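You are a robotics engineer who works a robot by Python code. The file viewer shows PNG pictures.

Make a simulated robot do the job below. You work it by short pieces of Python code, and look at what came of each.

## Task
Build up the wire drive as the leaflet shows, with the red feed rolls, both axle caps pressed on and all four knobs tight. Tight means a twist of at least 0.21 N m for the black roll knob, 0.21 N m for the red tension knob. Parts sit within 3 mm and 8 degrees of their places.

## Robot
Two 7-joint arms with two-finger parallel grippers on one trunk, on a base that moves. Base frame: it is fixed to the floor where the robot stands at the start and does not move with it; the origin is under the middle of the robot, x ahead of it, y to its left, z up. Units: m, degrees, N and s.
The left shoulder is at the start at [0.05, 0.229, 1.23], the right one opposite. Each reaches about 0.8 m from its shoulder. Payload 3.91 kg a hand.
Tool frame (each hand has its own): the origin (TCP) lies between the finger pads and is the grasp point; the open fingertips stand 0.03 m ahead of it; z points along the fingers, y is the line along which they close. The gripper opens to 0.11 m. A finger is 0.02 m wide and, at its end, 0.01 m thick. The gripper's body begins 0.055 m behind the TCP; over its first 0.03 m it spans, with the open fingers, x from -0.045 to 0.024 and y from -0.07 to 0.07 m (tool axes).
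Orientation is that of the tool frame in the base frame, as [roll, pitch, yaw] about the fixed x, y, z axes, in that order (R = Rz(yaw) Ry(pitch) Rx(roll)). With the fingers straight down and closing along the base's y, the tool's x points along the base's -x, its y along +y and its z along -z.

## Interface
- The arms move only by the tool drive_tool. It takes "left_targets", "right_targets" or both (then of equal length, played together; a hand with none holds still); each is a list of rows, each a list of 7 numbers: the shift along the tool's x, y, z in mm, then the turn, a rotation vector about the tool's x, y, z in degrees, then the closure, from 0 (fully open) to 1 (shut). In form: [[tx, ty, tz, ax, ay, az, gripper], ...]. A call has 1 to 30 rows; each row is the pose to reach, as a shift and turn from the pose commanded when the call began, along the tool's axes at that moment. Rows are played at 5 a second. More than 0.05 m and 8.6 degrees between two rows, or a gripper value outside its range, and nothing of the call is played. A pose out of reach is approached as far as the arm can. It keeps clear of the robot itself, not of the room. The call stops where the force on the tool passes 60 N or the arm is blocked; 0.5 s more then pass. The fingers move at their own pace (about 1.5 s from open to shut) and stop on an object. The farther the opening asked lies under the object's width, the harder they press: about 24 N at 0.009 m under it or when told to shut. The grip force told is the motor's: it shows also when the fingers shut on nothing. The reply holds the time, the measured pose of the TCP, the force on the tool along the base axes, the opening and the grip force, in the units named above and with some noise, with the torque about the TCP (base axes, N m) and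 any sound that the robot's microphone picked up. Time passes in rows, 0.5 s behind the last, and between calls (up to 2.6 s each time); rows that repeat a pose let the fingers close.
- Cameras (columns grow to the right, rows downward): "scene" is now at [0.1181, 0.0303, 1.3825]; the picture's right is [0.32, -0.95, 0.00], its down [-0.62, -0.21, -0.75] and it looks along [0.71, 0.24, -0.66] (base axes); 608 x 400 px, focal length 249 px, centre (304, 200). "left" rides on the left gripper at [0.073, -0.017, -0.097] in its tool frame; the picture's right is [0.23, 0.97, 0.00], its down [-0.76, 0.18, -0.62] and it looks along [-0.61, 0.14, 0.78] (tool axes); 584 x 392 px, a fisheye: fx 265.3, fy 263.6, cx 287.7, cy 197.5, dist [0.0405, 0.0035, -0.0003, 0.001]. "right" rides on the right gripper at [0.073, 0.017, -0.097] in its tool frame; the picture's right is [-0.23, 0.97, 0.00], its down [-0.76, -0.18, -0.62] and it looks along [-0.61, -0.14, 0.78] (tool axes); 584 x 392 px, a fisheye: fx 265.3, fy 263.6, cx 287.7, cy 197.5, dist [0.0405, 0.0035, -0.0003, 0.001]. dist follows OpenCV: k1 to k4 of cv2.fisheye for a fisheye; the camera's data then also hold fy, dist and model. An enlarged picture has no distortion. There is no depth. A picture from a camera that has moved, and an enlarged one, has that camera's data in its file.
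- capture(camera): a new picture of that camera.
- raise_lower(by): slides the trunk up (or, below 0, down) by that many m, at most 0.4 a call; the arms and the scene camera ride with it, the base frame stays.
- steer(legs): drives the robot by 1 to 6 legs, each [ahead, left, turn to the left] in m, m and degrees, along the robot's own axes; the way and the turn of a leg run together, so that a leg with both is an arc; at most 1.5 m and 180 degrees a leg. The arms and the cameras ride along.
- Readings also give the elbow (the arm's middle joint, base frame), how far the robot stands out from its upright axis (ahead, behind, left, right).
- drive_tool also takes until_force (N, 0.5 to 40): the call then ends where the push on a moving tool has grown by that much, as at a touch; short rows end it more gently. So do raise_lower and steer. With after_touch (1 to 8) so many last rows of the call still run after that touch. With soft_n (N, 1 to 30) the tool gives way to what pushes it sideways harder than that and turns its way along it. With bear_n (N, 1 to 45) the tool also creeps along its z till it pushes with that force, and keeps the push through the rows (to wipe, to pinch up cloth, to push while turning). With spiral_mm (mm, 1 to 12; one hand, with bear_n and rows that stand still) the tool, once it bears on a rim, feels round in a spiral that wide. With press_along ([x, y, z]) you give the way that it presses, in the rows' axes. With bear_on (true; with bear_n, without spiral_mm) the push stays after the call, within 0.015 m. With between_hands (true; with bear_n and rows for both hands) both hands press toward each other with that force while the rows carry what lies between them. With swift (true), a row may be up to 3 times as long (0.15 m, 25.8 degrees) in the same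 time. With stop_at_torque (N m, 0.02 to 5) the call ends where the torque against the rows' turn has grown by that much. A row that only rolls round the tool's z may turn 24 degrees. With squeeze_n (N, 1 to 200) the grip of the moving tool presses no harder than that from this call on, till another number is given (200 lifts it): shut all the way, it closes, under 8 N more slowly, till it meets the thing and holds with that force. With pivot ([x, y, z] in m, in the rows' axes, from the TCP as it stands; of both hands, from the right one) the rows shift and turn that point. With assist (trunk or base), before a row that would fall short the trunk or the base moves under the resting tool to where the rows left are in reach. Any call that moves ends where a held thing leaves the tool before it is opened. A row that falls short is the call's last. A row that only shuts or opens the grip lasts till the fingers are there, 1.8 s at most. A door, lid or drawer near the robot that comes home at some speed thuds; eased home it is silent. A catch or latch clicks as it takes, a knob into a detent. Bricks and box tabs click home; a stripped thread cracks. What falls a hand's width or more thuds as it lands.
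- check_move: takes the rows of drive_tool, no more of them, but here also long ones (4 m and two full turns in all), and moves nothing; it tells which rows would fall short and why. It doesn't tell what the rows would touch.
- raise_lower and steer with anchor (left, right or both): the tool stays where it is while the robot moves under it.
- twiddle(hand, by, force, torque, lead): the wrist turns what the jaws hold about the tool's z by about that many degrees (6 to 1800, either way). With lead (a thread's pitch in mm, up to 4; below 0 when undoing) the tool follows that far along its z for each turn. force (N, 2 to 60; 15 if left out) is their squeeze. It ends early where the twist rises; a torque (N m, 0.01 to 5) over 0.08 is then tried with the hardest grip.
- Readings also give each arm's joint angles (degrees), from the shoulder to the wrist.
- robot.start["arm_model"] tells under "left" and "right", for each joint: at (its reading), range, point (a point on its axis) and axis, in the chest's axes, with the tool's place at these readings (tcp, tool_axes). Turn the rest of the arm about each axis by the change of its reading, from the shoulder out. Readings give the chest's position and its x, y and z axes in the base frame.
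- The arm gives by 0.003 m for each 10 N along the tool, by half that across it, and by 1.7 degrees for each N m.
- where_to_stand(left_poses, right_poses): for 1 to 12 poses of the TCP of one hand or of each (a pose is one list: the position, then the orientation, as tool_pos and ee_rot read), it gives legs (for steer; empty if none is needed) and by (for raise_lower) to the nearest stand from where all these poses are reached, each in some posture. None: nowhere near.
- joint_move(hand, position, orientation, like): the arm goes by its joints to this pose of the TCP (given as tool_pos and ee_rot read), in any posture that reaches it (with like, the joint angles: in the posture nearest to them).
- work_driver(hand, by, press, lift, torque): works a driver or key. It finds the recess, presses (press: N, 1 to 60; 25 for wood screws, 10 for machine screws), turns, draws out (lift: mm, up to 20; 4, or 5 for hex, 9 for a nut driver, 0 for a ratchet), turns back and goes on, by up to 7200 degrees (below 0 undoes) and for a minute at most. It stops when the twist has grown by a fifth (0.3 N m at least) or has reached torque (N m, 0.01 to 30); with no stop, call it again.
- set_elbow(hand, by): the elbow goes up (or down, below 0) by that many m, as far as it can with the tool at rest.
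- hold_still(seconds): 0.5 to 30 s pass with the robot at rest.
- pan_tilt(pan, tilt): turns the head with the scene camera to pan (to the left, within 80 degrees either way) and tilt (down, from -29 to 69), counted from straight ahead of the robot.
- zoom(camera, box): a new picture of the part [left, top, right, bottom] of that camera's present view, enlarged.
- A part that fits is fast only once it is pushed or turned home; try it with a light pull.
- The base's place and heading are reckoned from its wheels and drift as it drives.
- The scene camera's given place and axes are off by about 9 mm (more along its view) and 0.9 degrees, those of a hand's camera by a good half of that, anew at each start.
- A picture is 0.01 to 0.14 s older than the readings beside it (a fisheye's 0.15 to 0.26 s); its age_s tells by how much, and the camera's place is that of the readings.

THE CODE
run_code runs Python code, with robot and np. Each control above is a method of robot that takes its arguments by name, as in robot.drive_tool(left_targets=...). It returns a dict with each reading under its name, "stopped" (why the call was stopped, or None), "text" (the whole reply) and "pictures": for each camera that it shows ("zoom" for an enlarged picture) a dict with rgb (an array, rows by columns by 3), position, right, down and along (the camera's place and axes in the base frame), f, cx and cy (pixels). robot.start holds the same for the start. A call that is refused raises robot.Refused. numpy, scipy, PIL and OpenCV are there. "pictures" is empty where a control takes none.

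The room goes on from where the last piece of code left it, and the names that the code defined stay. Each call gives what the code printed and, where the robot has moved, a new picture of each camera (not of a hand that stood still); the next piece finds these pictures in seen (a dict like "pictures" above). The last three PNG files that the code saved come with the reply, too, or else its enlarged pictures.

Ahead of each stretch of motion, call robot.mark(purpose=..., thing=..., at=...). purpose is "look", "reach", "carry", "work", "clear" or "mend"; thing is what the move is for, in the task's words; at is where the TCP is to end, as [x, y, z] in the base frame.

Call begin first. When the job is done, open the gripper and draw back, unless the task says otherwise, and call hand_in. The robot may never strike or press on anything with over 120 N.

Request:
begin()

```text
The code runs in /workdir/runs/start0.
clock: 0.0
left_tool_pos: [0.3149, 0.2729, 1.2402]
left_ee_rot: [180.0, 0.1, 179.9]
left_wrist_force: [0.1, 0.2, 0.3]
left_torque: [-0.02, 0.0, -0.03]
left_grip_width: 0.11
left_finger_force: 0.1
left_joint angles: [-5.6, 127.6, 31.8, 121.2, -46.2, 88.3, -136.7]
left_elbow: [0.0872, 0.4692, 1.4239]
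right_tool_pos: [0.4045, -0.1027, 1.2385]
right_ee_rot: [-179.9, 0.0, 179.9]
right_wrist_force: [-0.6, 0.3, 0.2]
right_torque: [-0.02, -0.01, 0.01]
right_grip_width: 0.1101
right_finger_force: 0.0
right_joint angles: [128.7, 30.3, -101.9, 99.2, -56.1, 93.4, -113.6]
right_elbow: [0.2701, -0.3684, 1.3993]
trunk travel left (down, up): [-0.45, 0.053]
robot x, y, heading: [0.0008, -0.0034, 0.1]
stands out: [0.449, 0.295, 0.542, 0.432]
chest position: [0.0001, -0.0, 1.2297]
chest axes: [[1.0, 0.0, 0.0], [0.0, 1.0, 0.0], [0.0, 0.0, 1.0]]
head pan, tilt: [18.8, 41.1]
at 0 s; pictures: scene, right, left
```

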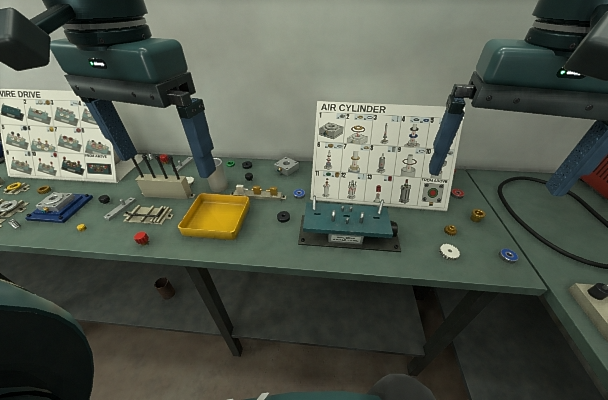

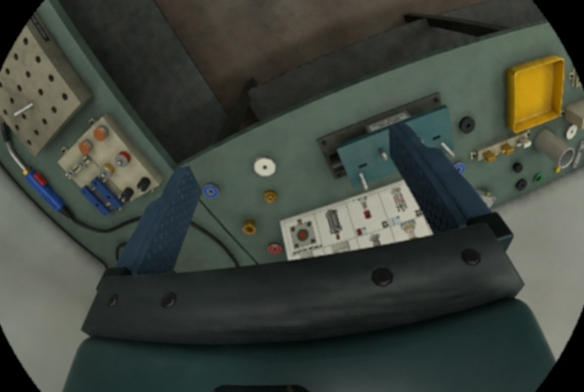

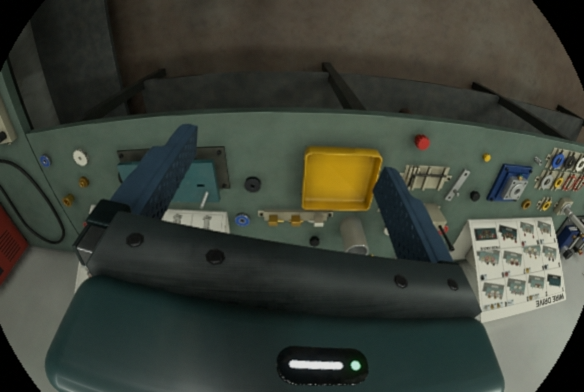

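```python
print(robot.start.keys())
print(robot.start["text"] if "text" in robot.start else "")
for k,v in robot.start["pictures"].items():
    print(k,{a:(b if a!='rgb' else b.shape) for a,b in v.items()})
print(robot.start["arm_model"])
r=robot.zoom(camera="scene",box=[0,80,150,200])
r=robot.zoom(camera="scene",box=[0,160,150,260])
r=robot.zoom(camera="left",box=[440,120,584,330])
```

```text
dict_keys(['stopped', 'text', 'clock', 'left_tool_pos', 'left_ee_rot', 'left_wrist_force', 'left_torque', 'left_grip_width', 'left_finger_force', 'left_joint angles', 'left_elbow', 'right_tool_pos', 'right_ee_rot', 'right_wrist_force', 'right_torque', 'right_grip_width', 'right_finger_force', 'right_joint angles', 'right_elbow', 'trunk travel left (down, up)', 'robot x, y, heading', 'stands out', 'chest position', 'chest axes', 'head pan, tilt', 'pictures', 'arm_model'])
clock: 0.0
left_tool_pos: [0.3149, 0.2729, 1.2402]
left_ee_rot: [180.0, 0.1, 179.9]
left_wrist_force: [0.1, 0.2, 0.3]
left_torque: [-0.02, 0.0, -0.03]
left_grip_width: 0.11
left_finger_force: 0.1
left_joint angles: [-5.6, 127.6, 31.8, 121.2, -46.2, 88.3, -136.7]
left_elbow: [0.0872, 0.4692, 1.4239]
right_tool_pos: [0.4045, -0.1027, 1.2385]
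right_ee_rot: [-179.9, 0.0, 179.9]
right_wrist_force: [-0.6, 0.3, 0.2]
right_torque: [-0.02, -0.01, 0.01]
right_grip_width: 0.1101
right_finger_force: 0.0
right_joint angles: [128.7, 30.3, -101.9, 99.2, -56.1, 93.4, -113.6]
right_elbow: [0.2701, -0.3684, 1.3993]
trunk travel left (down, up): [-0.45, 0.053]
robot x, y, heading: [0.0008, -0.0034, 0.1]
stands out: [0.449, 0.295, 0.542, 0.432]
chest position: [0.0001, -0.0, 1.2297]
chest axes: [[1.0, 0.0, 0.0], [0.0, 1.0, 0.0], [0.0, 0.0, 1.0]]
head pan, tilt: [18.8, 41.1]
scene {'position': array([0.1181, 0.0303, 1.3825]), 'right': array([ 0.323 , -0.9464,  0.    ]), 'down': array([-0.6225, -0.2124, -0.7533]), 'along': array([ 0.7129,  0.2433, -0.6577]), 'f': 249.2, 'cx': 304.0, 'cy': 200.0, 'age_s': 0.048, 'rgb': (400, 608, 3)}
right {'position': array([ 0.331 , -0.0846,  1.3384]), 'right': array([2.282e-01, 9.737e-01, 6.000e-04]), 'down': array([ 0.7615, -0.1788,  0.623 ]), 'along': array([ 0.6067, -0.1417, -0.7822]), 'f': 265.3, 'cx': 287.7, 'cy': 197.5, 'fy': 263.6, 'dist': array([ 0.0405,  0.0035, -0.0003,  0.001 ]), 'model': 'fisheye', 'age_s': 0.179, 'rgb': (392, 584, 3)}
left {'position': array([0.2426, 0.2556, 1.3367]), 'right': array([-2.266e-01,  9.740e-01, -3.000e-04]), 'down': array([0.7624, 0.1776, 0.6223]), 'along': array([ 0.6061,  0.1408, -0.7828]), 'f': 265.3, 'cx': 287.7, 'cy': 197.5, 'fy': 263.6, 'dist': array([ 0.0405,  0.0035, -0.0003,  0.001 ]), 'model': 'fisheye', 'age_s': 0.2, 'rgb': (392, 584, 3)}
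{'left': {'at': [-5.6, 127.6, 31.81, 121.17, -46.21, 88.29, -136.72], 'range': [[-66.0, 170.0], [-23.0, 147.0], [-147.0, 147.0], [2.0, 144.0], [-164.0, 164.0], [-115.0, 115.0], [-172.0, 172.0]], 'point': [[0.05, 0.1646, 0.0], [0.05, 0.229, 0.0], [0.0555, 0.3027, 0.0565], [0.0862, 0.4682, 0.1949], [0.1663, 0.4126, 0.2059], [0.3147, 0.2728, 0.1998], [0.3147, 0.2728, 0.1448]], 'axis': [[0.0, -1.0, 0.0], [0.9952, 0.0, -0.0976], [-0.0596, -0.7923, -0.6072], [0.4588, 0.5185, -0.7215], [-0.7277, 0.6852, 0.0297], [0.6855, 0.7281, 0.0001], [-0.0002, 0.0001, 1.0]], 'slides': [False, False, False, False, False, False, False], 'tcp': [0.3147, 0.2728, 0.0098], 'tool_axes': [[-1.0, -0.0001, -0.0002], [-0.0001, 1.0, -0.0001], [0.0002, -0.0001, -1.0]]}, 'right': {'at': [128.72, 30.31, -101.94, 99.18, -56.13, 93.36, -113.56], 'range': [[-66.0, 170.0], [-23.0, 147.0], [-147.0, 147.0], [2.0, 144.0], [-164.0, 164.0], [-115.0, 115.0], [-172.0, 172.0]], 'point': [[0.05, -0.1646, 0.0], [0.05, -0.229, 0.0], [0.1126, -0.2759, 0.0502], [0.2691, -0.3686, 0.1704], [0.3225, -0.2881, 0.1872], [0.4042, -0.1015, 0.1993], [0.4042, -0.1015, 0.1443]], 'axis': [[0.0, -1.0, 0.0], [0.6255, 0.0, -0.7802], [0.6735, -0.5047, 0.54], [-0.5305, 0.1786, 0.8286], [0.4006, 0.9143, 0.0594], [-0.9159, 0.4013, -0.0004], [0.0007, 0.0005, -1.0]], 'slides': [False, False, False, False, False, False, False], 'tcp': [0.4043, -0.1014, 0.0093], 'tool_axes': [[-1.0, 0.0017, -0.0007], [0.0017, 1.0, 0.0005], [0.0007, 0.0005, -1.0]]}}
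at 0 s; pictures: 002_zoom.png, 003_zoom.png, 004_zoom.png
```

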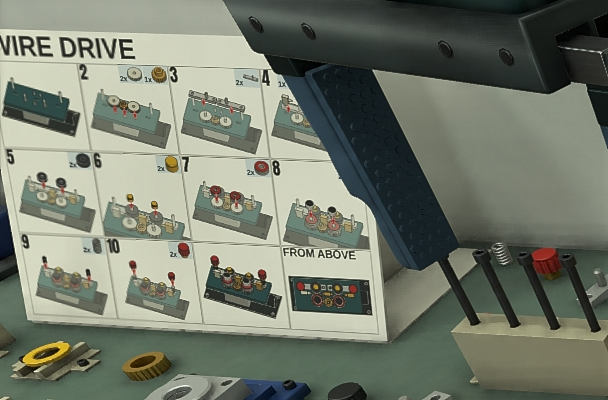

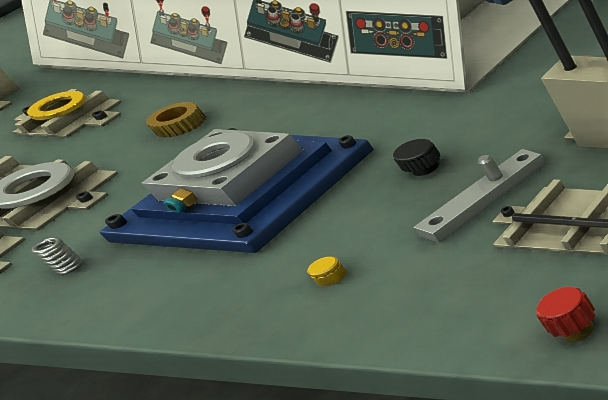

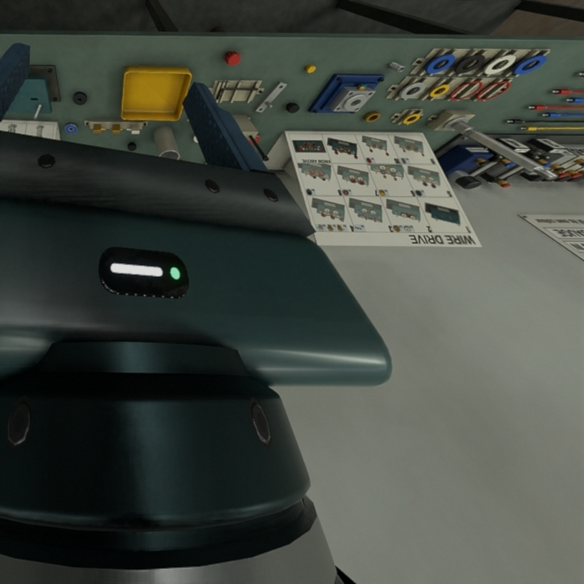

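```python
from PIL import Image
def sv(name,rgb): Image.fromarray(np.asarray(rgb).astype(np.uint8)).save(name)
r=robot.zoom(camera="scene",box=[270,170,420,270])
r=robot.zoom(camera="scene",box=[410,170,560,270])
r=robot.zoom(camera="scene",box=[170,140,320,240])
```

```text
at 0 s; pictures: 005_zoom.png, 006_zoom.png, 007_zoom.png
```

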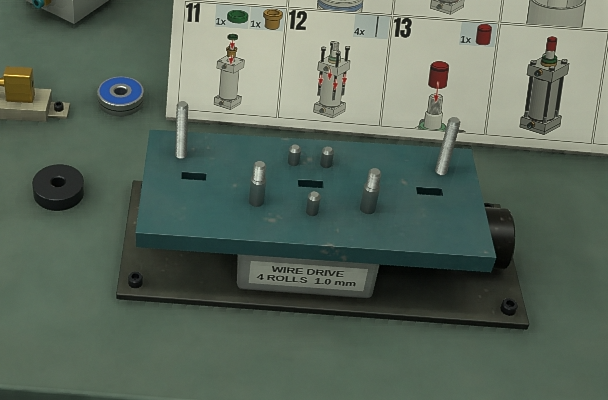

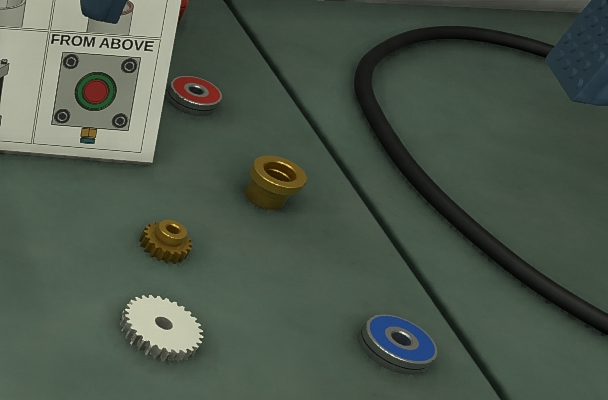

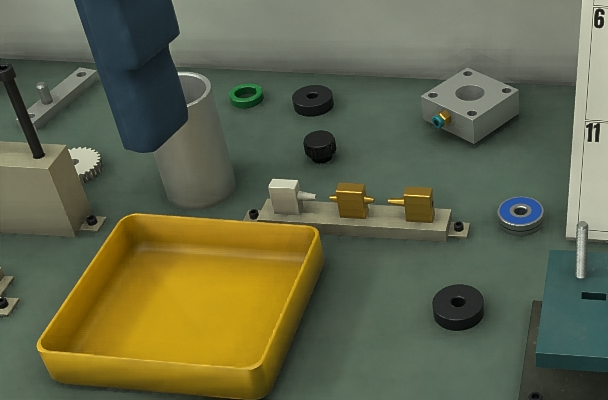

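```python
robot.mark(purpose="look",thing="wire drive leaflet",at=[0.315,0.273,1.24])
r=robot.pan_tilt(pan=58,tilt=30)
print(r["text"])
```

```text
clock: 1.5
left_tool_pos: [0.315, 0.2729, 1.2402]
left_ee_rot: [180.0, 0.1, 179.9]
left_wrist_force: [-0.1, 0.1, -0.1]
left_torque: [0.01, 0.01, -0.01]
left_grip_width: 0.11
left_finger_force: 0.0
left_joint angles: [-5.6, 127.6, 31.8, 121.2, -46.2, 88.3, -136.7]
left_elbow: [0.0872, 0.4692, 1.4239]
right_tool_pos: [0.4046, -0.1028, 1.2385]
right_ee_rot: [-179.9, 0.0, 179.9]
right_wrist_force: [0.1, -0.6, -0.1]
right_torque: [0.02, -0.01, 0.01]
right_grip_width: 0.1101
right_finger_force: 0.1
right_joint angles: [128.7, 30.3, -101.9, 99.2, -56.1, 93.4, -113.6]
right_elbow: [0.2701, -0.3684, 1.3993]
trunk travel left (down, up): [-0.45, 0.053]
robot x, y, heading: [0.0008, -0.0034, 0.1]
stands out: [0.449, 0.295, 0.542, 0.432]
chest position: [0.0001, -0.0, 1.2297]
chest axes: [[1.0, 0.0, 0.0], [0.0, 1.0, 0.0], [0.0, 0.0, 1.0]]
head pan, tilt: [58.0, 29.9]
at 1 s; pictures: scene
```

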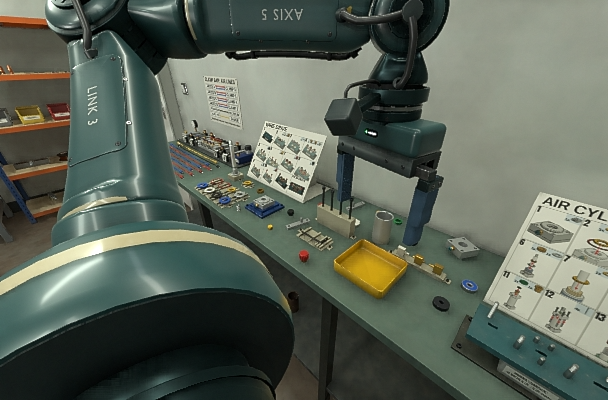

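```python
S1=seen["scene"]
r=robot.zoom(camera="scene",box=[235,115,345,210]); Z1=r["pictures"]["zoom"]
print({a:(b if a!='rgb' else b.shape) for a,b in Z1.items()})
r=robot.zoom(camera="scene",box=[175,160,305,245]); Z2=r["pictures"]["zoom"]
r=robot.zoom(camera="scene",box=[280,185,410,270]); Z3=r["pictures"]["zoom"]
```

```text
{'position': array([0.0831, 0.0862, 1.4017]), 'right': array([ 0.8481, -0.5298,  0.    ]), 'down': array([-0.2643, -0.4231, -0.8667]), 'along': array([ 0.4592,  0.7351, -0.4988]), 'f': 1049.3, 'cx': 362.9, 'cy': 357.9, 'age_s': 0.043, 'rgb': (400, 608, 3)}
at 1 s; pictures: 010_zoom.png, 011_zoom.png, 012_zoom.png
```

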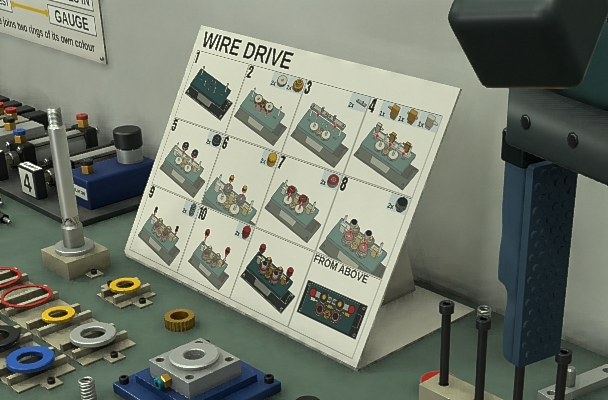

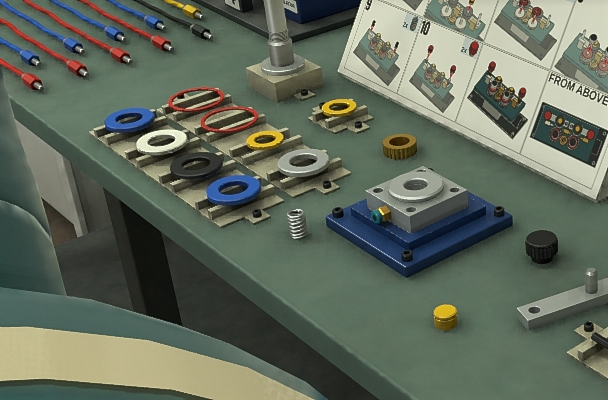

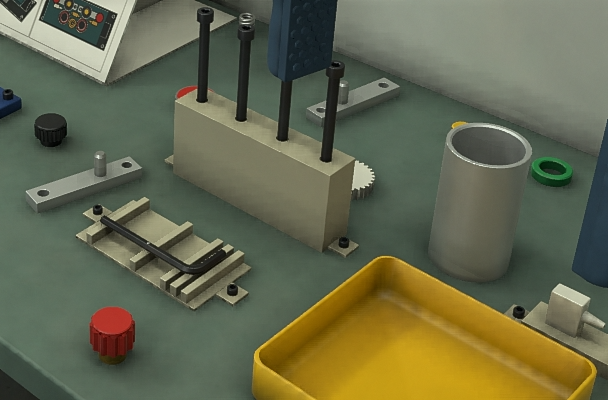

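```python
r=robot.zoom(camera="scene",box=[245,118,335,178]); Za=r["pictures"]["zoom"]
r=robot.zoom(camera="scene",box=[240,150,330,208]); Zb=r["pictures"]["zoom"]
def up(rgb,box,k):
    im=Image.fromarray(rgb).crop(box); return np.asarray(im.resize((im.width*k,im.height*k),Image.LANCZOS))
sv("a.png",up(Za["rgb"],(80,0,560,400),2))
sv("b.png",up(Zb["rgb"],(40,0,520,400),2))
```

```text
at 1 s; pictures: a.png, b.png
```

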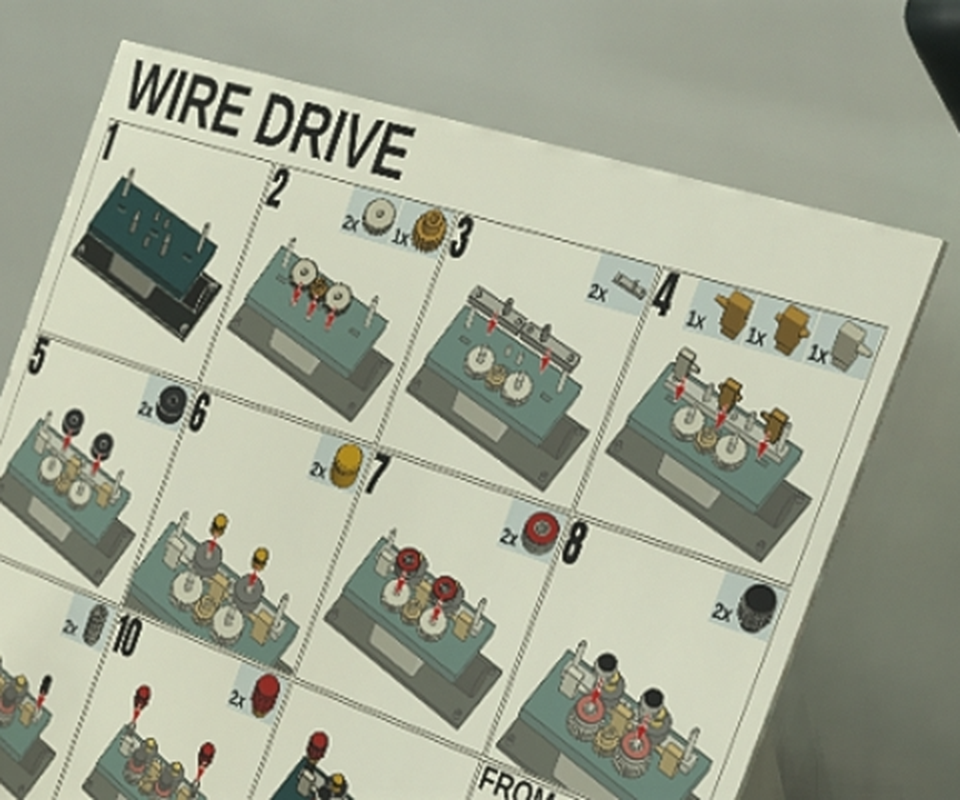

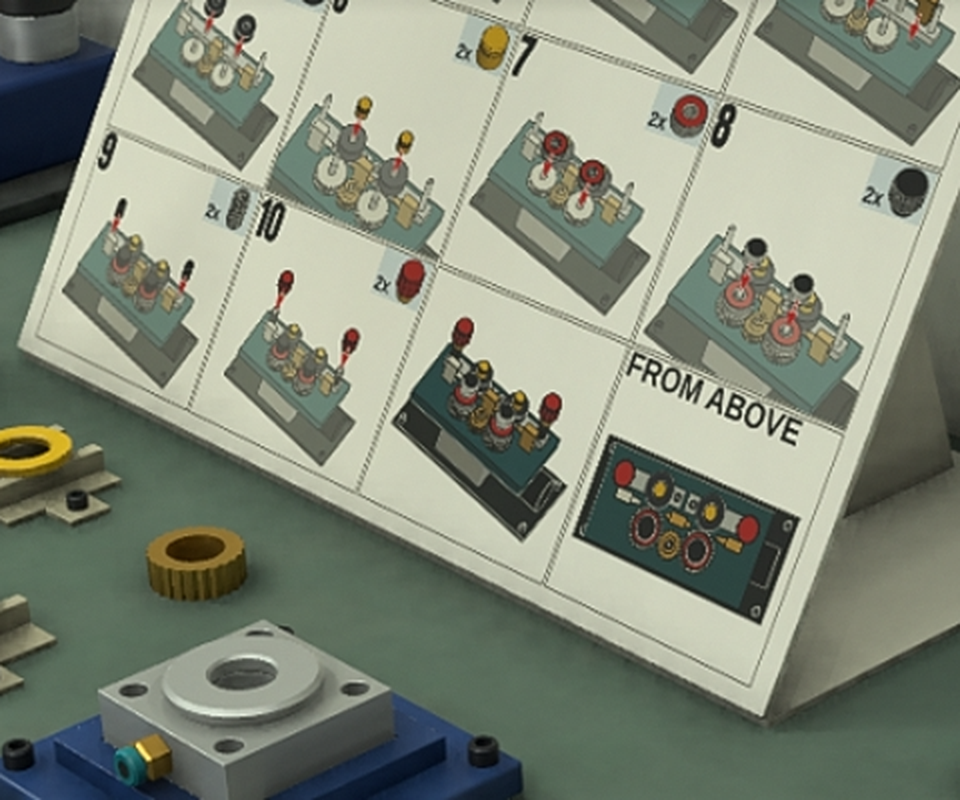

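```python
import cv2
from scipy.spatial.transform import Rotation as Rot
def ray(c,u,v):
    if c.get('model')=='fisheye':
        K=np.array([[c['f'],0,c['cx']],[0,c['fy'],c['cy']],[0,0,1.]])
        x=(u-c['cx'])/c['f']; y=(v-c['cy'])/c['fy']; td=np.hypot(x,y); k=c['dist']; t=td
        for _ in range(20):
            t=t-(t*(1+k[0]*t**2+k[1]*t**4+k[2]*t**6+k[3]*t**8)-td)/(1+3*k[0]*t**2+5*k[1]*t**4+7*k[2]*t**6+9*k[3]*t**8)
        s=np.sin(t)/max(td,1e-9); d=np.array([x*s,y*s,np.cos(t)])
    else:
        d=np.array([(u-c['cx'])/c['f'],(v-c['cy'])/c.get('fy',c['f']),1.])
    w=d[0]*np.array(c['right'])+d[1]*np.array(c['down'])+d[2]*np.array(c['along'])
    return np.array(c['position'],float),w/np.linalg.norm(w)
def proj(c,P):
    q=np.asarray(P,float)-c['position']; x,y,z=q@c['right'],q@c['down'],q@c['along']
    if c.get('model')=='fisheye':
        r=np.hypot(x,y); t=np.arctan2(r,z); k=c['dist']; td=t*(1+k[0]*t**2+k[1]*t**4+k[2]*t**6+k[3]*t**8)
        return np.array([c['cx']+c['f']*td*x/np.maximum(r,1e-9),c['cy']+c['fy']*td*y/np.maximum(r,1e-9)]).T
    return np.array([c['cx']+c['f']*x/z,c['cy']+c.get('fy',c['f'])*y/z]).T
def onz(c,u,v,z):
    o,d=ray(c,u,v); return o+d*(z-o[2])/d[2]
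def tri(obs):
    A=np.zeros((3,3));b=np.zeros(3)
    for c,u,v in obs:
        o,d=ray(c,u,v); M=np.eye(3)-np.outer(d,d); A+=M;b+=M@o
    P=np.linalg.solve(A,b)
    return P,[float(np.linalg.norm(np.cross(P-ray(c,u,v)[0],ray(c,u,v)[1]))) for c,u,v in obs]
np.set_printoptions(precision=4,suppress=True,linewidth=150)
P0=robot.start["pictures"]
s0,l0,r0=P0['scene'],P0['left'],P0['right']
print('white gear',tri([(s0,450,250.5),(l0,80.5,157),(r0,264.5,166)]))
print('blue roll',tri([(s0,509,254.5),(l0,44.5,160),(r0,210.5,191)]))
print('black roll',tri([(s0,283.5,215.5),(l0,253,184),(r0,466,124)]))
print('red knob',tri([(s0,141.5,236),(l0,422.5,141),(S1,303.5,254)]))
print('yellow cap',tri([(s0,81,226.5),(l0,487.5,158),(S1,270,226)]))
```

```text
white gear (array([ 0.6161, -0.1996,  0.8506]), [0.008146951351979308, 0.006052535929059117, 0.0038606492867069723])
blue roll (array([ 0.6478, -0.3408,  0.8539]), [0.008288475486306549, 0.0075613932705540345, 0.0037271195768826897])
black roll (array([0.5952, 0.257 , 0.8574]), [0.004348560845019541, 0.0014705549046801606, 0.0034886176707957803])
red knob (array([0.3881, 0.5731, 0.8807]), [0.00030077036358068797, 0.0026600789225488695, 0.002365383296707696])
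yellow cap (array([0.3843, 0.8133, 0.8394]), [0.003781430098303689, 0.004191153984538447, 0.0007675787946267329])
at 1 s; pictures: none, as the robot has not moved
```

```python
def ortho(c,z,xr,yr,res=0.001):
    # picture up = +x, picture right = -y
    xs=np.arange(xr[1],xr[0],-res); ys=np.arange(yr[1],yr[0],-res)
    X,Y=np.meshgrid(xs,ys,indexing='ij')
    P=np.stack([X.ravel(),Y.ravel(),np.full(X.size,z)],1)
    uv=proj(c,P).reshape(X.shape+(2,)).astype(np.float32)
    bad=((P-c['position'])@c['along']).reshape(X.shape)<0.01
    uv[bad]=-10
    return cv2.remap(c['rgb'],uv[...,0],uv[...,1],cv2.INTER_CUBIC)
def grid(im,xr,yr,res,step=0.1):
    im=im.copy()
    for x in np.arange(np.ceil(xr[0]/step)*step,xr[1],step):
        r=int(round((xr[1]-x)/res)); im[min(r,im.shape[0]-1),::4]=(255,255,0); cv2.putText(im,'%.2f'%x,(2,r-2),0,0.4,(255,255,0),1)
    for y in np.arange(np.ceil(yr[0]/step)*step,yr[1],step):
        r=int(round((yr[1]-y)/res)); im[::4,min(r,im.shape[1]-1)]=(255,255,0); cv2.putText(im,'%.2f'%y,(r+2,12),0,0.4,(255,255,0),1)
    return im
xr=(0.0,1.1);yr=(-0.7,1.3)
sv("a.png",grid(ortho(s0,0.84,xr,yr,0.0015),xr,yr,0.0015))
sv("b.png",grid(ortho(l0,0.84,xr,yr,0.0015),xr,yr,0.0015))
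```

```text
at 1 s; pictures: a.png, b.png
```

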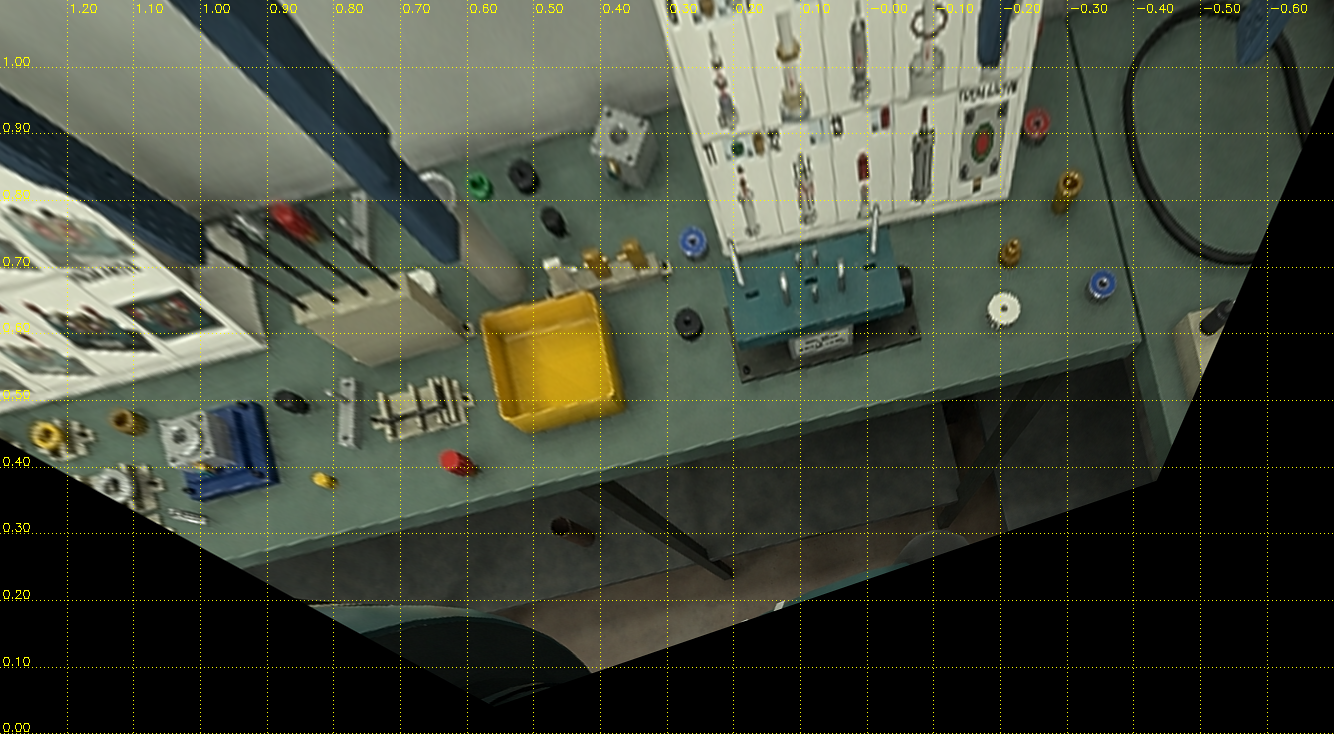

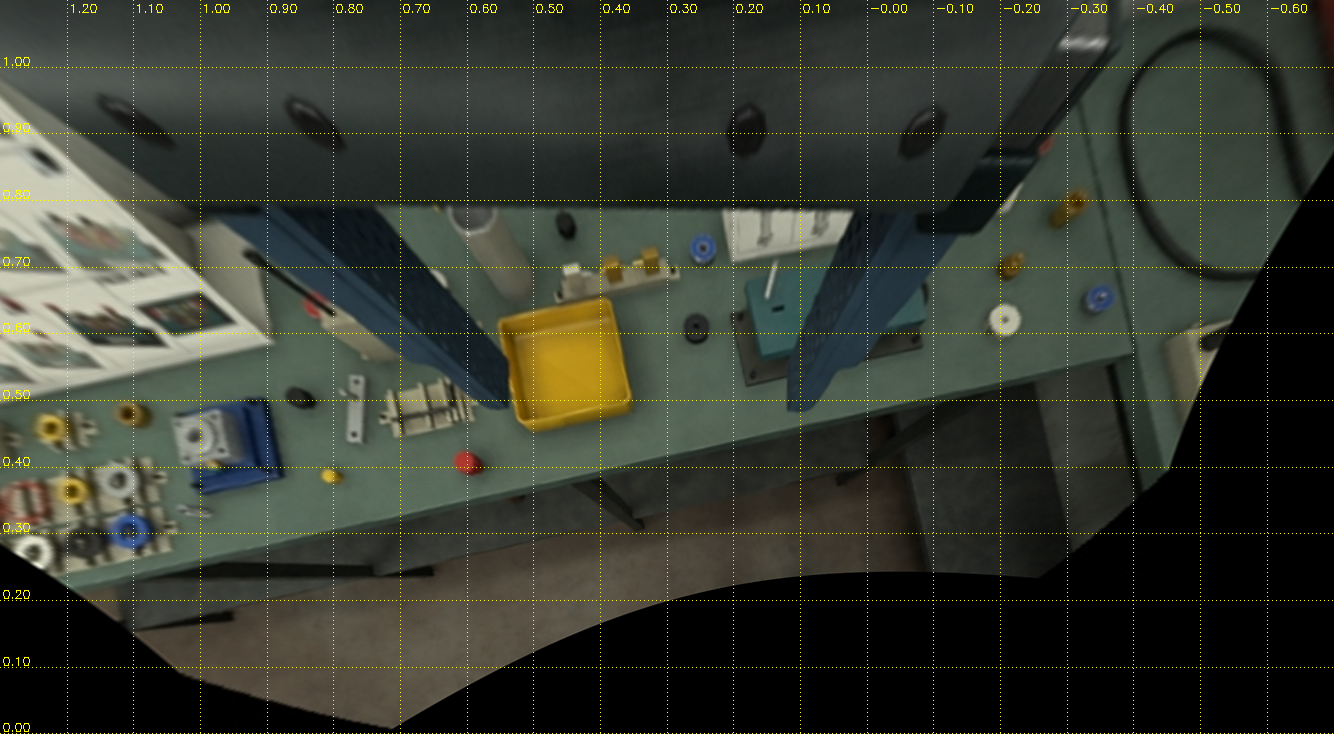

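```python
r=robot.zoom(camera="right",box=[190,140,310,270]); Zr1=r["pictures"]["zoom"]
r=robot.zoom(camera="right",box=[310,80,470,210]); Zr2=r["pictures"]["zoom"]
r=robot.zoom(camera="left",box=[225,165,385,265]); Zl1=r["pictures"]["zoom"]
```

```text
at 1 s; pictures: 015_zoom.png, 016_zoom.png, 017_zoom.png
```

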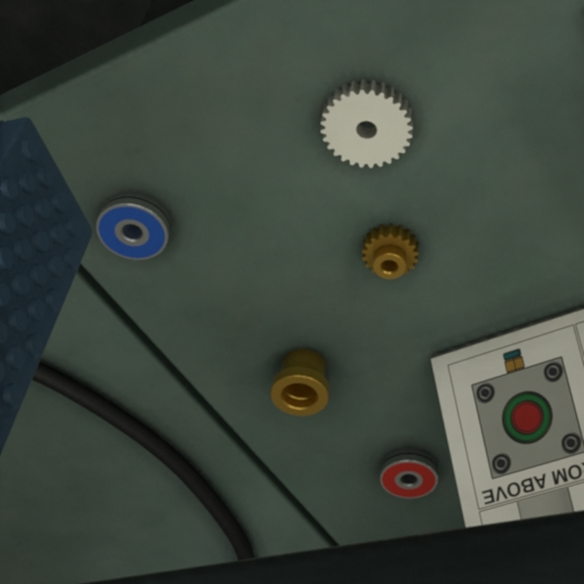

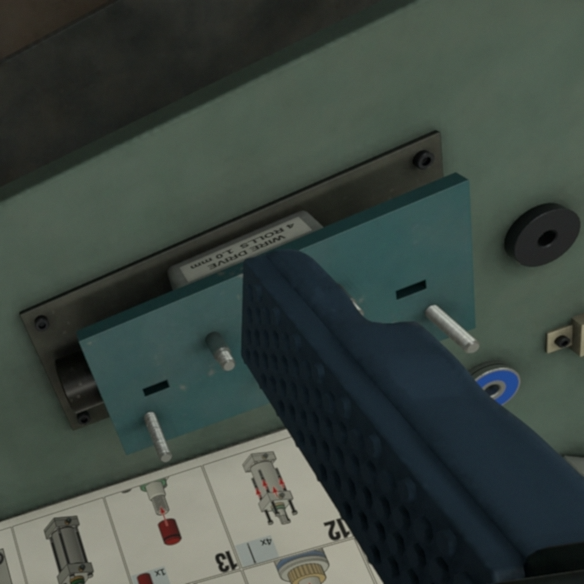

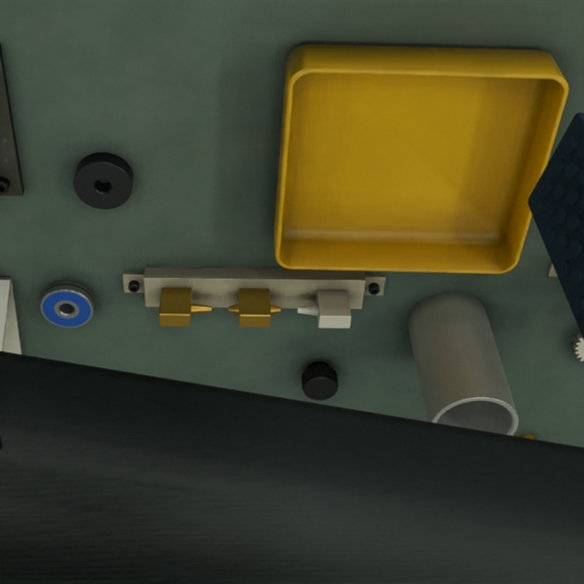

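```python
TH=np.radians(13.7)
Ub=np.array([np.cos(TH),np.sin(TH),0]);Vb=np.array([-np.sin(TH),np.cos(TH),0])
def B(P): P=np.asarray(P,float); return np.array([P@Ub,P@Vb,P[2]])
def W(u,v,z): return u*Ub+v*Vb+np.array([0,0,z])
print('leg foot',B(onz(s0,238,356,0)),B(onz(l0,326,63,0)),B(onz(s0,413,378,0)))
for z in (0.1,0.15,0.2,0.25,0.3):
    print(z,'shelf edge',B(onz(s0,330,347,z)),B(onz(l0,280,73,z)),'base bits',onz(s0,403,374,z),onz(s0,300,393,z))
print('front edge',B(onz(s0,542,289,0.84)),B(onz(s0,0,247,0.84)),B(onz(s0,250,265,0.84)))
AM=robot.start["arm_model"]
def fk(side,q):
    m=AM[side]; R=np.eye(3); t=np.zeros(3); pts=[]
    for i in range(7):
        a=np.array(m['axis'][i]); a=a/np.linalg.norm(a); p=np.array(m['point'][i])
        pts.append(R@p+t)
        Ri=Rot.from_rotvec(a*np.radians(q[i]-m['at'][i])).as_matrix()
        t=t+R@(p-Ri@p); R=R@Ri
    return R@np.array(m['tcp'])+t, R@np.array(m['tool_axes']).T, np.array(pts)
print(fk('left',AM['left']['at']))
print(fk('left',[0]*7)); print(fk('right',[0]*7))
```

```text
leg foot [0.5093 0.3619 0.    ] [0.5191 0.3745 0.    ] [ 0.4937 -0.4728  0.    ]
0.1 shelf edge [ 0.5562 -0.0813  0.1   ] [0.551  0.1528 0.1   ] base bits [ 0.5586 -0.2741  0.1   ] [0.3512 0.1274 0.1   ]
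0.15 shelf edge [ 0.5392 -0.0781  0.15  ] [0.5407 0.1544 0.15  ] base bits [ 0.5414 -0.2623  0.15  ] [0.3421 0.1236 0.15  ]
0.2 shelf edge [ 0.5223 -0.0749  0.2   ] [0.5304 0.1559 0.2   ] base bits [ 0.5243 -0.2504  0.2   ] [0.333  0.1199 0.2   ]
0.25 shelf edge [ 0.5054 -0.0716  0.25  ] [0.5201 0.1574 0.25  ] base bits [ 0.5071 -0.2385  0.25  ] [0.324  0.1161 0.25  ]
0.3 shelf edge [ 0.4885 -0.0684  0.3   ] [0.5098 0.159  0.3   ] base bits [ 0.4899 -0.2267  0.3   ] [0.3149 0.1123 0.3   ]
front edge [ 0.4743 -0.5281  0.84  ] [0.4728 0.8639 0.84  ] [0.4775 0.1717 0.84  ]
(array([0.3147, 0.2728, 0.0098]), array([[-1.    , -0.0001,  0.0002],
       [-0.0001,  1.    , -0.0001],
       [-0.0002, -0.0001, -1.    ]]), array([[0.05  , 0.1646, 0.    ],
       [0.05  , 0.229 , 0.    ],
       [0.0555, 0.3027, 0.0565],
       [0.0862, 0.4682, 0.1949],
       [0.1663, 0.4126, 0.2059],
       [0.3147, 0.2728, 0.1998],
       [0.3147, 0.2728, 0.1448]]))
(array([ 0.05  ,  0.2291, -0.8001]), array([[-1.    ,  0.0001, -0.0001],
       [ 0.0001,  1.    , -0.    ],
       [ 0.0001, -0.    , -1.    ]]), array([[ 0.05  ,  0.1646,  0.    ],
       [ 0.05  ,  0.229 ,  0.    ],
       [ 0.05  ,  0.229 , -0.093 ],
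       [ 0.07  ,  0.229 , -0.31  ],
       [ 0.05  ,  0.229 , -0.4061],
       [ 0.05  ,  0.229 , -0.6101],
       [ 0.05  ,  0.229 , -0.6651]]))
(array([ 0.0501, -0.229 , -0.8001]), array([[-1.    , -0.0001,  0.0001],
       [-0.0001,  1.    , -0.    ],
       [-0.0001, -0.    , -1.    ]]), array([[ 0.05  , -0.1646,  0.    ],
       [ 0.05  , -0.229 ,  0.    ],
       [ 0.05  , -0.229 , -0.0929],
       [ 0.07  , -0.229 , -0.31  ],
       [ 0.05  , -0.229 , -0.406 ],
       [ 0.0501, -0.2291, -0.6101],
       [ 0.0501, -0.2291, -0.6651]]))
at 1 s; pictures: none, as the robot has not moved
```

```python
def pose(u,v,z,yaw=0,pitch=0):
    R=Rot.from_euler('z',13.7+yaw,degrees=True)*Rot.from_euler('y',-pitch,degrees=True)*Rot.from_euler('xyz',[180,0,180],degrees=True)
    return list(map(float,W(u,v,z)))+list(map(float,R.as_euler('xyz',degrees=True)))
for nm,p in dict(gear2=pose(0.817,0.48,0.875),roll2=pose(0.917,0.30,0.875),spring2=pose(0.94,0.7,0.885),far=pose(1.1,0.3,0.875)).items():
    r=robot.where_to_stand(left_poses=[p]); print(nm,r["text"])
r=robot.where_to_stand(left_poses=[pose(0.64,0.03,0.93),pose(0.64,-0.18,0.93)],right_poses=[pose(0.64,0.03,0.93),pose(0.64,-0.18,0.93)]); print(r)
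```

```text
gear2 legs: [[0.15, 0.225, 0.0], [0.0, 0.0, -15.0]]
by: -0.1
roll2 legs: [[0.15, 0.225, 0.0], [0.0, 0.0, -60.0]]
by: -0.1
spring2 legs: [[0.075, 0.525, 0.0], [0.0, 0.0, -30.0]]
by: -0.1
far legs: None
by: None
{'stopped': None, 'text': 'legs: [[0.225, -0.075, 0.0], [0.0, 0.0, 15.0]]\nby: 0.0', 'legs': [[0.225, -0.075, 0.0], [0.0, 0.0, 15.0]], 'by': 0.0, 'pictures': {}}
at 1 s; pictures: scene
```

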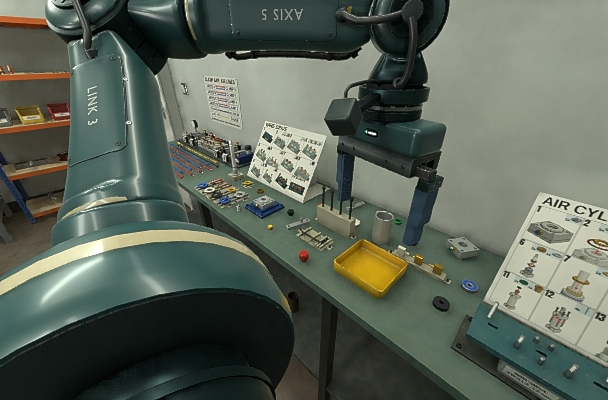

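```python
import time
t=time.time()
for v in (0.3,0.55,-0.45):
  for u in (0.88,0.92,0.96,1.0,1.04):
    r=robot.where_to_stand(left_poses=[pose(u,v,0.875)]) if v>0 else robot.where_to_stand(right_poses=[pose(u,v,0.875)])
    if r['legs'] is None: print(v,u,None); continue
    L=np.array(r['legs']); 
    print(v,u,r['legs'],r['by'],B([L[0,0],L[0,1],0])[:2],L[:,2].sum()-13.7)
print(time.time()-t)
```

```text
0.3 0.88 [[0.15, 0.225, 0.0], [0.0, 0.0, -30.0]] -0.1 [0.199  0.1831] -43.7
0.3 0.92 [[0.15, 0.225, 0.0], [0.0, 0.0, -60.0]] -0.1 [0.199  0.1831] -73.7
0.3 0.96 [[0.15, 0.225, 0.0], [0.0, 0.0, -60.0]] -0.1 [0.199  0.1831] -73.7
0.3 1.0 [[0.15, 0.225, 0.0], [0.0, 0.0, -60.0]] -0.1 [0.199  0.1831] -73.7
0.3 1.04 None
0.55 0.88 [[0.075, 0.525, 0.0], [0.0, 0.0, -30.0]] -0.1 [0.1972 0.4923] -43.7
0.55 0.92 [[0.075, 0.525, 0.0], [0.0, 0.0, -60.0]] -0.1 [0.1972 0.4923] -73.7
0.55 0.96 [[0.075, 0.525, 0.0], [0.0, 0.0, -60.0]] -0.1 [0.1972 0.4923] -73.7
0.55 1.0 [[0.075, 0.525, 0.0], [0.0, 0.0, -60.0]] -0.1 [0.1972 0.4923] -73.7
0.55 1.04 None
-0.45 0.88 [[0.225, -0.15, 0.0], [0.0, 0.0, 60.0]] -0.1 [ 0.1831 -0.199 ] 46.3
-0.45 0.92 [[0.225, -0.15, 0.0], [0.0, 0.0, 60.0]] -0.1 [ 0.1831 -0.199 ] 46.3
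-0.45 0.96 None
-0.45 1.0 None
-0.45 1.04 None
3.922515630722046
at 1 s; pictures: scene
```

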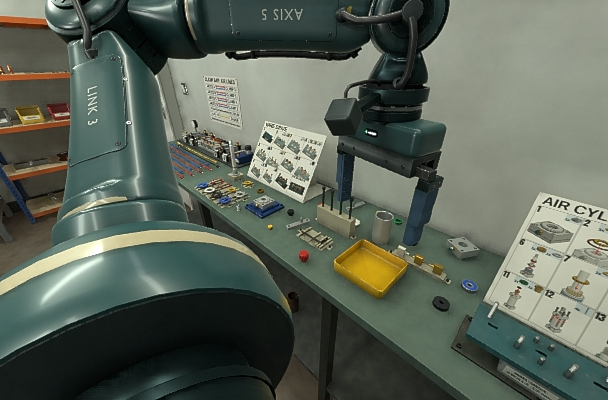

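```python
print(Zr1['position'],Zr2['position'],Zl1['position'])
r=robot.check_move(left_targets=[[-200,100,200,0,0,0,0]]); print(r)
r=robot.check_move(left_targets=[[-300,0,200,0,0,0,0]]); print(r['text'])
r=robot.check_move(left_targets=[[-200,0,200,0,0,60,0]]); print(r['text'])
r=robot.check_move(left_targets=[[-200,0,200,0,0,-60,0]]); print(r['text'])
for s in ('left','right'):
    m=AM[s]
    # axes at zero pose
    R=np.eye(3); ax=[]
    for i in range(7):
        a=np.array(m['axis'][i]); ax.append(R@a); R=R@Rot.from_rotvec(a/np.linalg.norm(a)*np.radians(-m['at'][i])).as_matrix()
    print(s,np.round(ax,2).tolist())
```

```text
[ 0.3311 -0.0847  1.3384] [ 0.3311 -0.0847  1.3384] [0.2426 0.2556 1.3367]
{'stopped': None, 'text': 'every row is in reach', 'every row is in reach': '', 'pictures': {}}
left hand would fall short: row 1 (row 1: joint 1, 2 at its end (1 is at the shoulder); short by 0.053 m and 0.0 degrees; another posture of the arm reaches the last pose; with assist the robot looks for a place from which the rows are in reach)
left hand would fall short: row 1 (row 1: joint 1, 7 at its end (1 is at the shoulder); short by 0.098 m and 21.0 degrees; another posture of the arm reaches the last pose; with assist the robot looks for a place from which the rows are in reach)
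every row is in reach
left [[0.0, -1.0, 0.0], [1.0, 0.0, -0.0], [-0.0, 0.0, 1.0], [-0.0, -1.0, -0.0], [-0.0, -0.0, 1.0], [-0.0, -1.0, 0.0], [0.0, 0.0, 1.0]]
right [[0.0, -1.0, 0.0], [-1.0, 0.0, 0.0], [0.0, -0.0, -1.0], [-0.0, -1.0, 0.0], [0.0, -0.0, -1.0], [0.0, -1.0, 0.0], [0.0, -0.0, -1.0]]
at 1 s; pictures: scene
```

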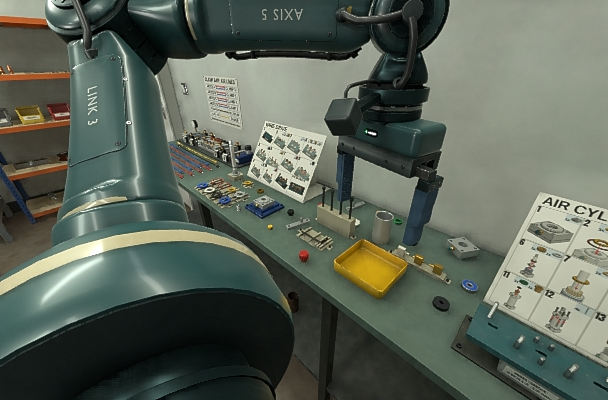

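```python
print('AC leaflet TL',B(tri([(s0,317,101),(S1,540.5,193)])[0]))
print('AC leaflet BL',B(tri([(s0,310,200),(l0,228,211)])[0]),B(onz(s0,310,200,0.84)),'BR',B(onz(s0,448,210,0.84)))
print('WD leaflet TR',B(tri([(S1,326.5,135.5),(l0,475,322)])[0]),'BR',B(onz(S1,302.5,203,0.84)),'TL',B(tri([(S1,265,121),(l0,565,301)])[0]))
print('tube top',B(tri([(S1,383.5,215),(l0,358,250)])[0]),B(tri([(S1,383.5,215),(s0,214,161.5)])[0]))
from scipy.optimize import least_squares
def Rtool(yaw=0,pitch=0,roll=0):
    # yaw about up (relative to frame x), pitch>0 leans fingers forward
    return (Rot.from_euler('z',yaw,degrees=True)*Rot.from_euler('y',-pitch,degrees=True)*Rot.from_euler('x',roll,degrees=True)*Rot.from_euler('xyz',[180,0,180],degrees=True)).as_matrix()
def ik(side,p,R,q0,elbow_z=None):
    rg=np.array(AM[side]['range'])
    def f(q):
        t,Rq,pts=fk(side,q)
        e=[(t-p)*100,Rot.from_matrix(Rq@R.T).as_rotvec()*20,(q-np.array(q0))*0.0003]
        if elbow_z is not None: e.append([(pts[3][2]-elbow_z)*1])
        return np.concatenate(e)
    s=least_squares(f,np.clip(q0,rg[:,0]+1,rg[:,1]-1),bounds=(rg[:,0],rg[:,1]))
    t,Rq,pts=fk(side,s.x)
    return s.x,np.linalg.norm(t-p),pts[3]
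def to_chest(P,stand,zc):
    u,v,h=stand; d=np.array(P,float)-np.array([u,v,zc]); return Rot.from_euler('z',-h,degrees=True).apply(d)
stand=(0.19,0.05,-25); zc=1.16
for nm,side,P,yaw in [('gear2 hover','left',(0.78,0.46,1.08),0),('gear2','left',(0.817,0.48,0.875),0),('asmL','left',(0.63,-0.03,0.95),0),('asmR','left',(0.68,-0.18,0.95),0),('pinion hover','right',(0.6,-0.36,1.05),0),('pinion','right',(0.63,-0.37,0.875),0),('asm','right',(0.62,-0.07,0.95),0)]:
    for dz in (0.0,0.08):
        p=to_chest(P,stand,zc); 
        q,e,el=ik(side,p,Rtool(yaw-stand[2]),[70,45,-70,60,90,-85,0] ,elbow_z=(p[2]+0.19)/2+dz)
        print(nm,np.round(q),round(e,4),el)
```

```text
AC leaflet TL [0.8259 0.0284 1.1349]
AC leaflet BL [0.725  0.0374 0.8527] [0.7425 0.0374 0.84  ] BR [ 0.7337 -0.401   0.84  ]
WD leaflet TR [-0.249  -0.2346  1.532 ] BR [0.7759 0.732  0.84  ] TL [1.1356 1.431  1.0388]
tube top [0.7141 0.3309 0.9897] [0.8385 0.3835 0.9081]
gear2 hover [ 160.   83. -147.   74.   93. -104.   12.] 0.0 [0.0822 0.5356 0.0382]
gear2 hover [ 160.   83. -147.   74.   93. -104.   12.] 0.0 [0.0822 0.5356 0.0382]
gear2 [ 49.  78. -56.  59.  86. -81.   4.] 0.0 [ 0.1181  0.5288 -0.0447]
gear2 [ 114.   74. -147.   59.  115.  -65.    1.] 0.0 [0.1421 0.5248 0.0226]
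asmL [ 88.  35. -91. 106.  88. -88.  96.] 0.0 [ 0.3153  0.3902 -0.0109]
asmL [ 106.   32. -113.  106.  100.  -72.   95.] 0.0 [0.3152 0.3759 0.068 ]
asmR [ 88.   5. -91.  62.  89. -88.  82.] 0.0 [ 0.3603  0.2386 -0.011 ]
asmR [ 104.    1. -120.   62.  118.  -71.   78.] 0.0 [0.3532 0.2168 0.0664]
pinion hover [ 98.  34. -88.  77.  95. -98.  18.] 0.0 [ 0.3145 -0.3873  0.0389]
pinion hover [ 117.   30. -120.   77.  116.  -81.   14.] 0.0 [ 0.3009 -0.3705  0.1164]
pinion [ 80.  28. -91.  65.  84. -81.  12.] 0.0 [ 0.3283 -0.3584 -0.0485]
pinion [  98.   23. -126.   65.  112.  -64.   10.] 0.0 [ 0.3406 -0.3353  0.0281]
asm [ 88.   1. -91.  80.  88. -88.  53.] 0.0 [ 0.3603 -0.2168 -0.0108]
asm [ 104.   -2. -111.   80.  109.  -72.   51.] 0.0 [ 0.3519 -0.2008  0.0676]
at 1 s; pictures: none, as the robot has not moved
```

```python
LOG=[]   # pictures with the readings beside them
last={}
def rd(r):
    for k in ('left_tool_pos','left_ee_rot','right_tool_pos','right_ee_rot','left_grip_width','right_grip_width','robot x, y, heading','left_joint angles','right_joint angles','chest position','left_elbow','right_elbow'):
        if k in r: last[k]=np.array(r[k],float)
    return r
rd(robot.start)
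def eul(R): return [float(a) for a in Rot.from_matrix(R).as_euler('xyz',degrees=True)]
def brief(r,sides=('left','right')):
    print('t',r.get('clock'),'stopped',r.get('stopped'),'base',r.get('robot x, y, heading'),'chest z',r['chest position'][2])
    for s in sides:
        print(' ',s,'B',B(r[s+'_tool_pos']),'rot',r[s+'_ee_rot'],'F',r[s+'_wrist_force'],'T',r[s+'_torque'],'w',r[s+'_grip_width'],r[s+'_finger_force'],'q',r[s+'_joint angles'],'elb',B(r[s+'_elbow']))
    std=('clock','left_','right_','trunk travel','robot x','stands out','chest','head pan')
    for l in r['text'].split('\n'):
        if not l.startswith(std): print('  >>',l)
stand=(0.19,0.05,-25); zc=1.16
pl=to_chest((0.74,0.45,1.10),stand,zc)+np.array([0,0,1.2297]); pr=to_chest((0.58,-0.35,1.06),stand,zc)+np.array([0,0,1.2297])
print(pl,pr)
robot.mark(purpose="reach",thing="brass pinion",at=[float(a) for a in pr])
r=rd(robot.joint_move(hand="right",position=[float(a) for a in pr],orientation=eul(Rtool(25)),like=[100,34,-92,77,97,-96,18])); brief(r)
```

```text
[0.3294 0.595  1.1697] [ 0.5225 -0.1977  1.1297]
t 7.4 stopped None base [0.0008, -0.0034, 0.1] chest z 1.235
  left B [0.3706 0.1906 1.24  ] rot [180.0, 0.1, 179.9] F [-0.3, -0.5, 0.8] T [0.01, 0.0, 0.01] w 0.11 0.1 q [-5.8, 127.3, 31.6, 121.7, -46.7, 87.8, -136.5] elb [0.1958 0.4347 1.428 ]
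  right B [ 0.4606 -0.3153  1.1298] rot [-179.7, -0.1, -155.1] F [1.0, -0.7, 0.5] T [-0.02, 0.0, -0.01] w 0.1101 0.1 q [98.2, 37.2, -86.7, 83.7, 95.5, -99.0, 22.2] elb [ 0.2038 -0.4592  1.2706]
at 7 s; pictures: scene, right
```

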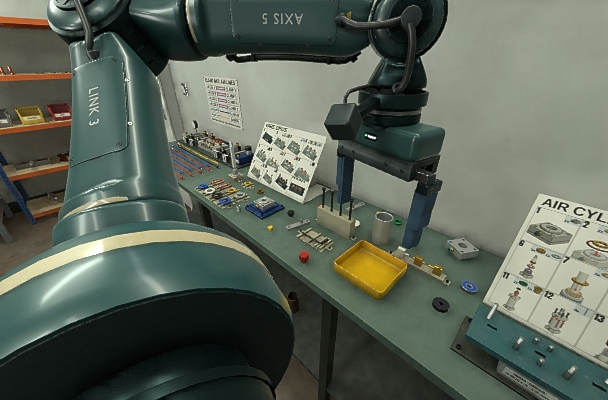

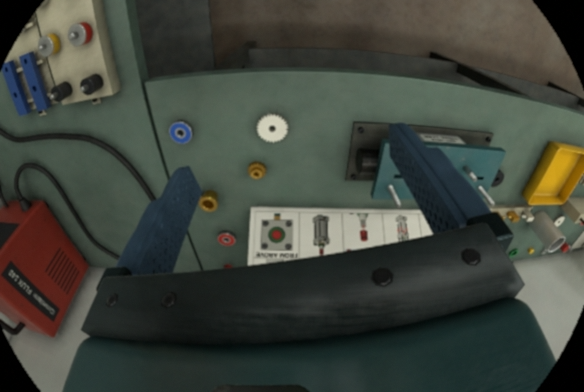

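```python
def snap(cam,box=None,tag=''):
    r=robot.zoom(camera=cam,box=[float(b) for b in box]) if box is not None else robot.capture(camera=cam)
    c=dict(r["pictures"]["zoom" if box is not None else cam]); c['cam']=cam; c['box']=box; c['tag']=tag
    rd(r); c['rd']={k:v.copy() for k,v in last.items()}; c['epoch']=EPOCH; c['id']=len(LOG)
    LOG.append(c); return c
EPOCH=0
c=snap('right',tag='r1'); print(c['position'],c['rd']['right_tool_pos'])
r=robot.zoom(camera='right',box=[160,100,320,280]); print(r.keys()); print(r['text'])
A1=snap('right',[160,100,320,280],'r1'); A2=snap('right',[330,100,520,230],'r1'); A3=snap('right',[200,215,280,275],'r1')
sv('a.png',np.hstack([A1['rgb'],A3['rgb']]))
robot.mark(purpose="reach",thing="white gear",at=[float(a) for a in pl])
r=rd(robot.joint_move(hand="left",position=[float(a) for a in pl],orientation=eul(Rtool(25)),like=[90,80,-85,75,92,-103,10])); brief(r)
```

```text
[ 0.4489 -0.2125  1.2285] [ 0.5222 -0.1972  1.1298]
dict_keys(['stopped', 'text', '2.89 times; it has an f, cx and cy of its own', 'pictures'])
2.89 times; it has an f, cx and cy of its own
t 13.1 stopped None base [0.0008, -0.0034, 0.1] chest z 1.2269
  left B [0.4609 0.498  1.1692] rot [-180.0, 0.0, -155.4] F [0.0, -0.2, -0.3] T [0.0, 0.0, 0.01] w 0.11 0.0 q [70.9, 91.6, -46.5, 84.4, 88.0, -114.2, 17.3] elb [0.1897 0.5116 1.2387]
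  right B [ 0.4607 -0.3153  1.1298] rot [-179.8, -0.1, -155.0] F [-0.6, -0.1, 0.2] T [-0.02, -0.01, 0.0] w 0.1101 0.0 q [99.4, 37.0, -87.2, 83.2, 96.4, -99.4, 21.9] elb [ 0.2029 -0.4607  1.2667]
at 13 s; pictures: scene, left, a.png
```

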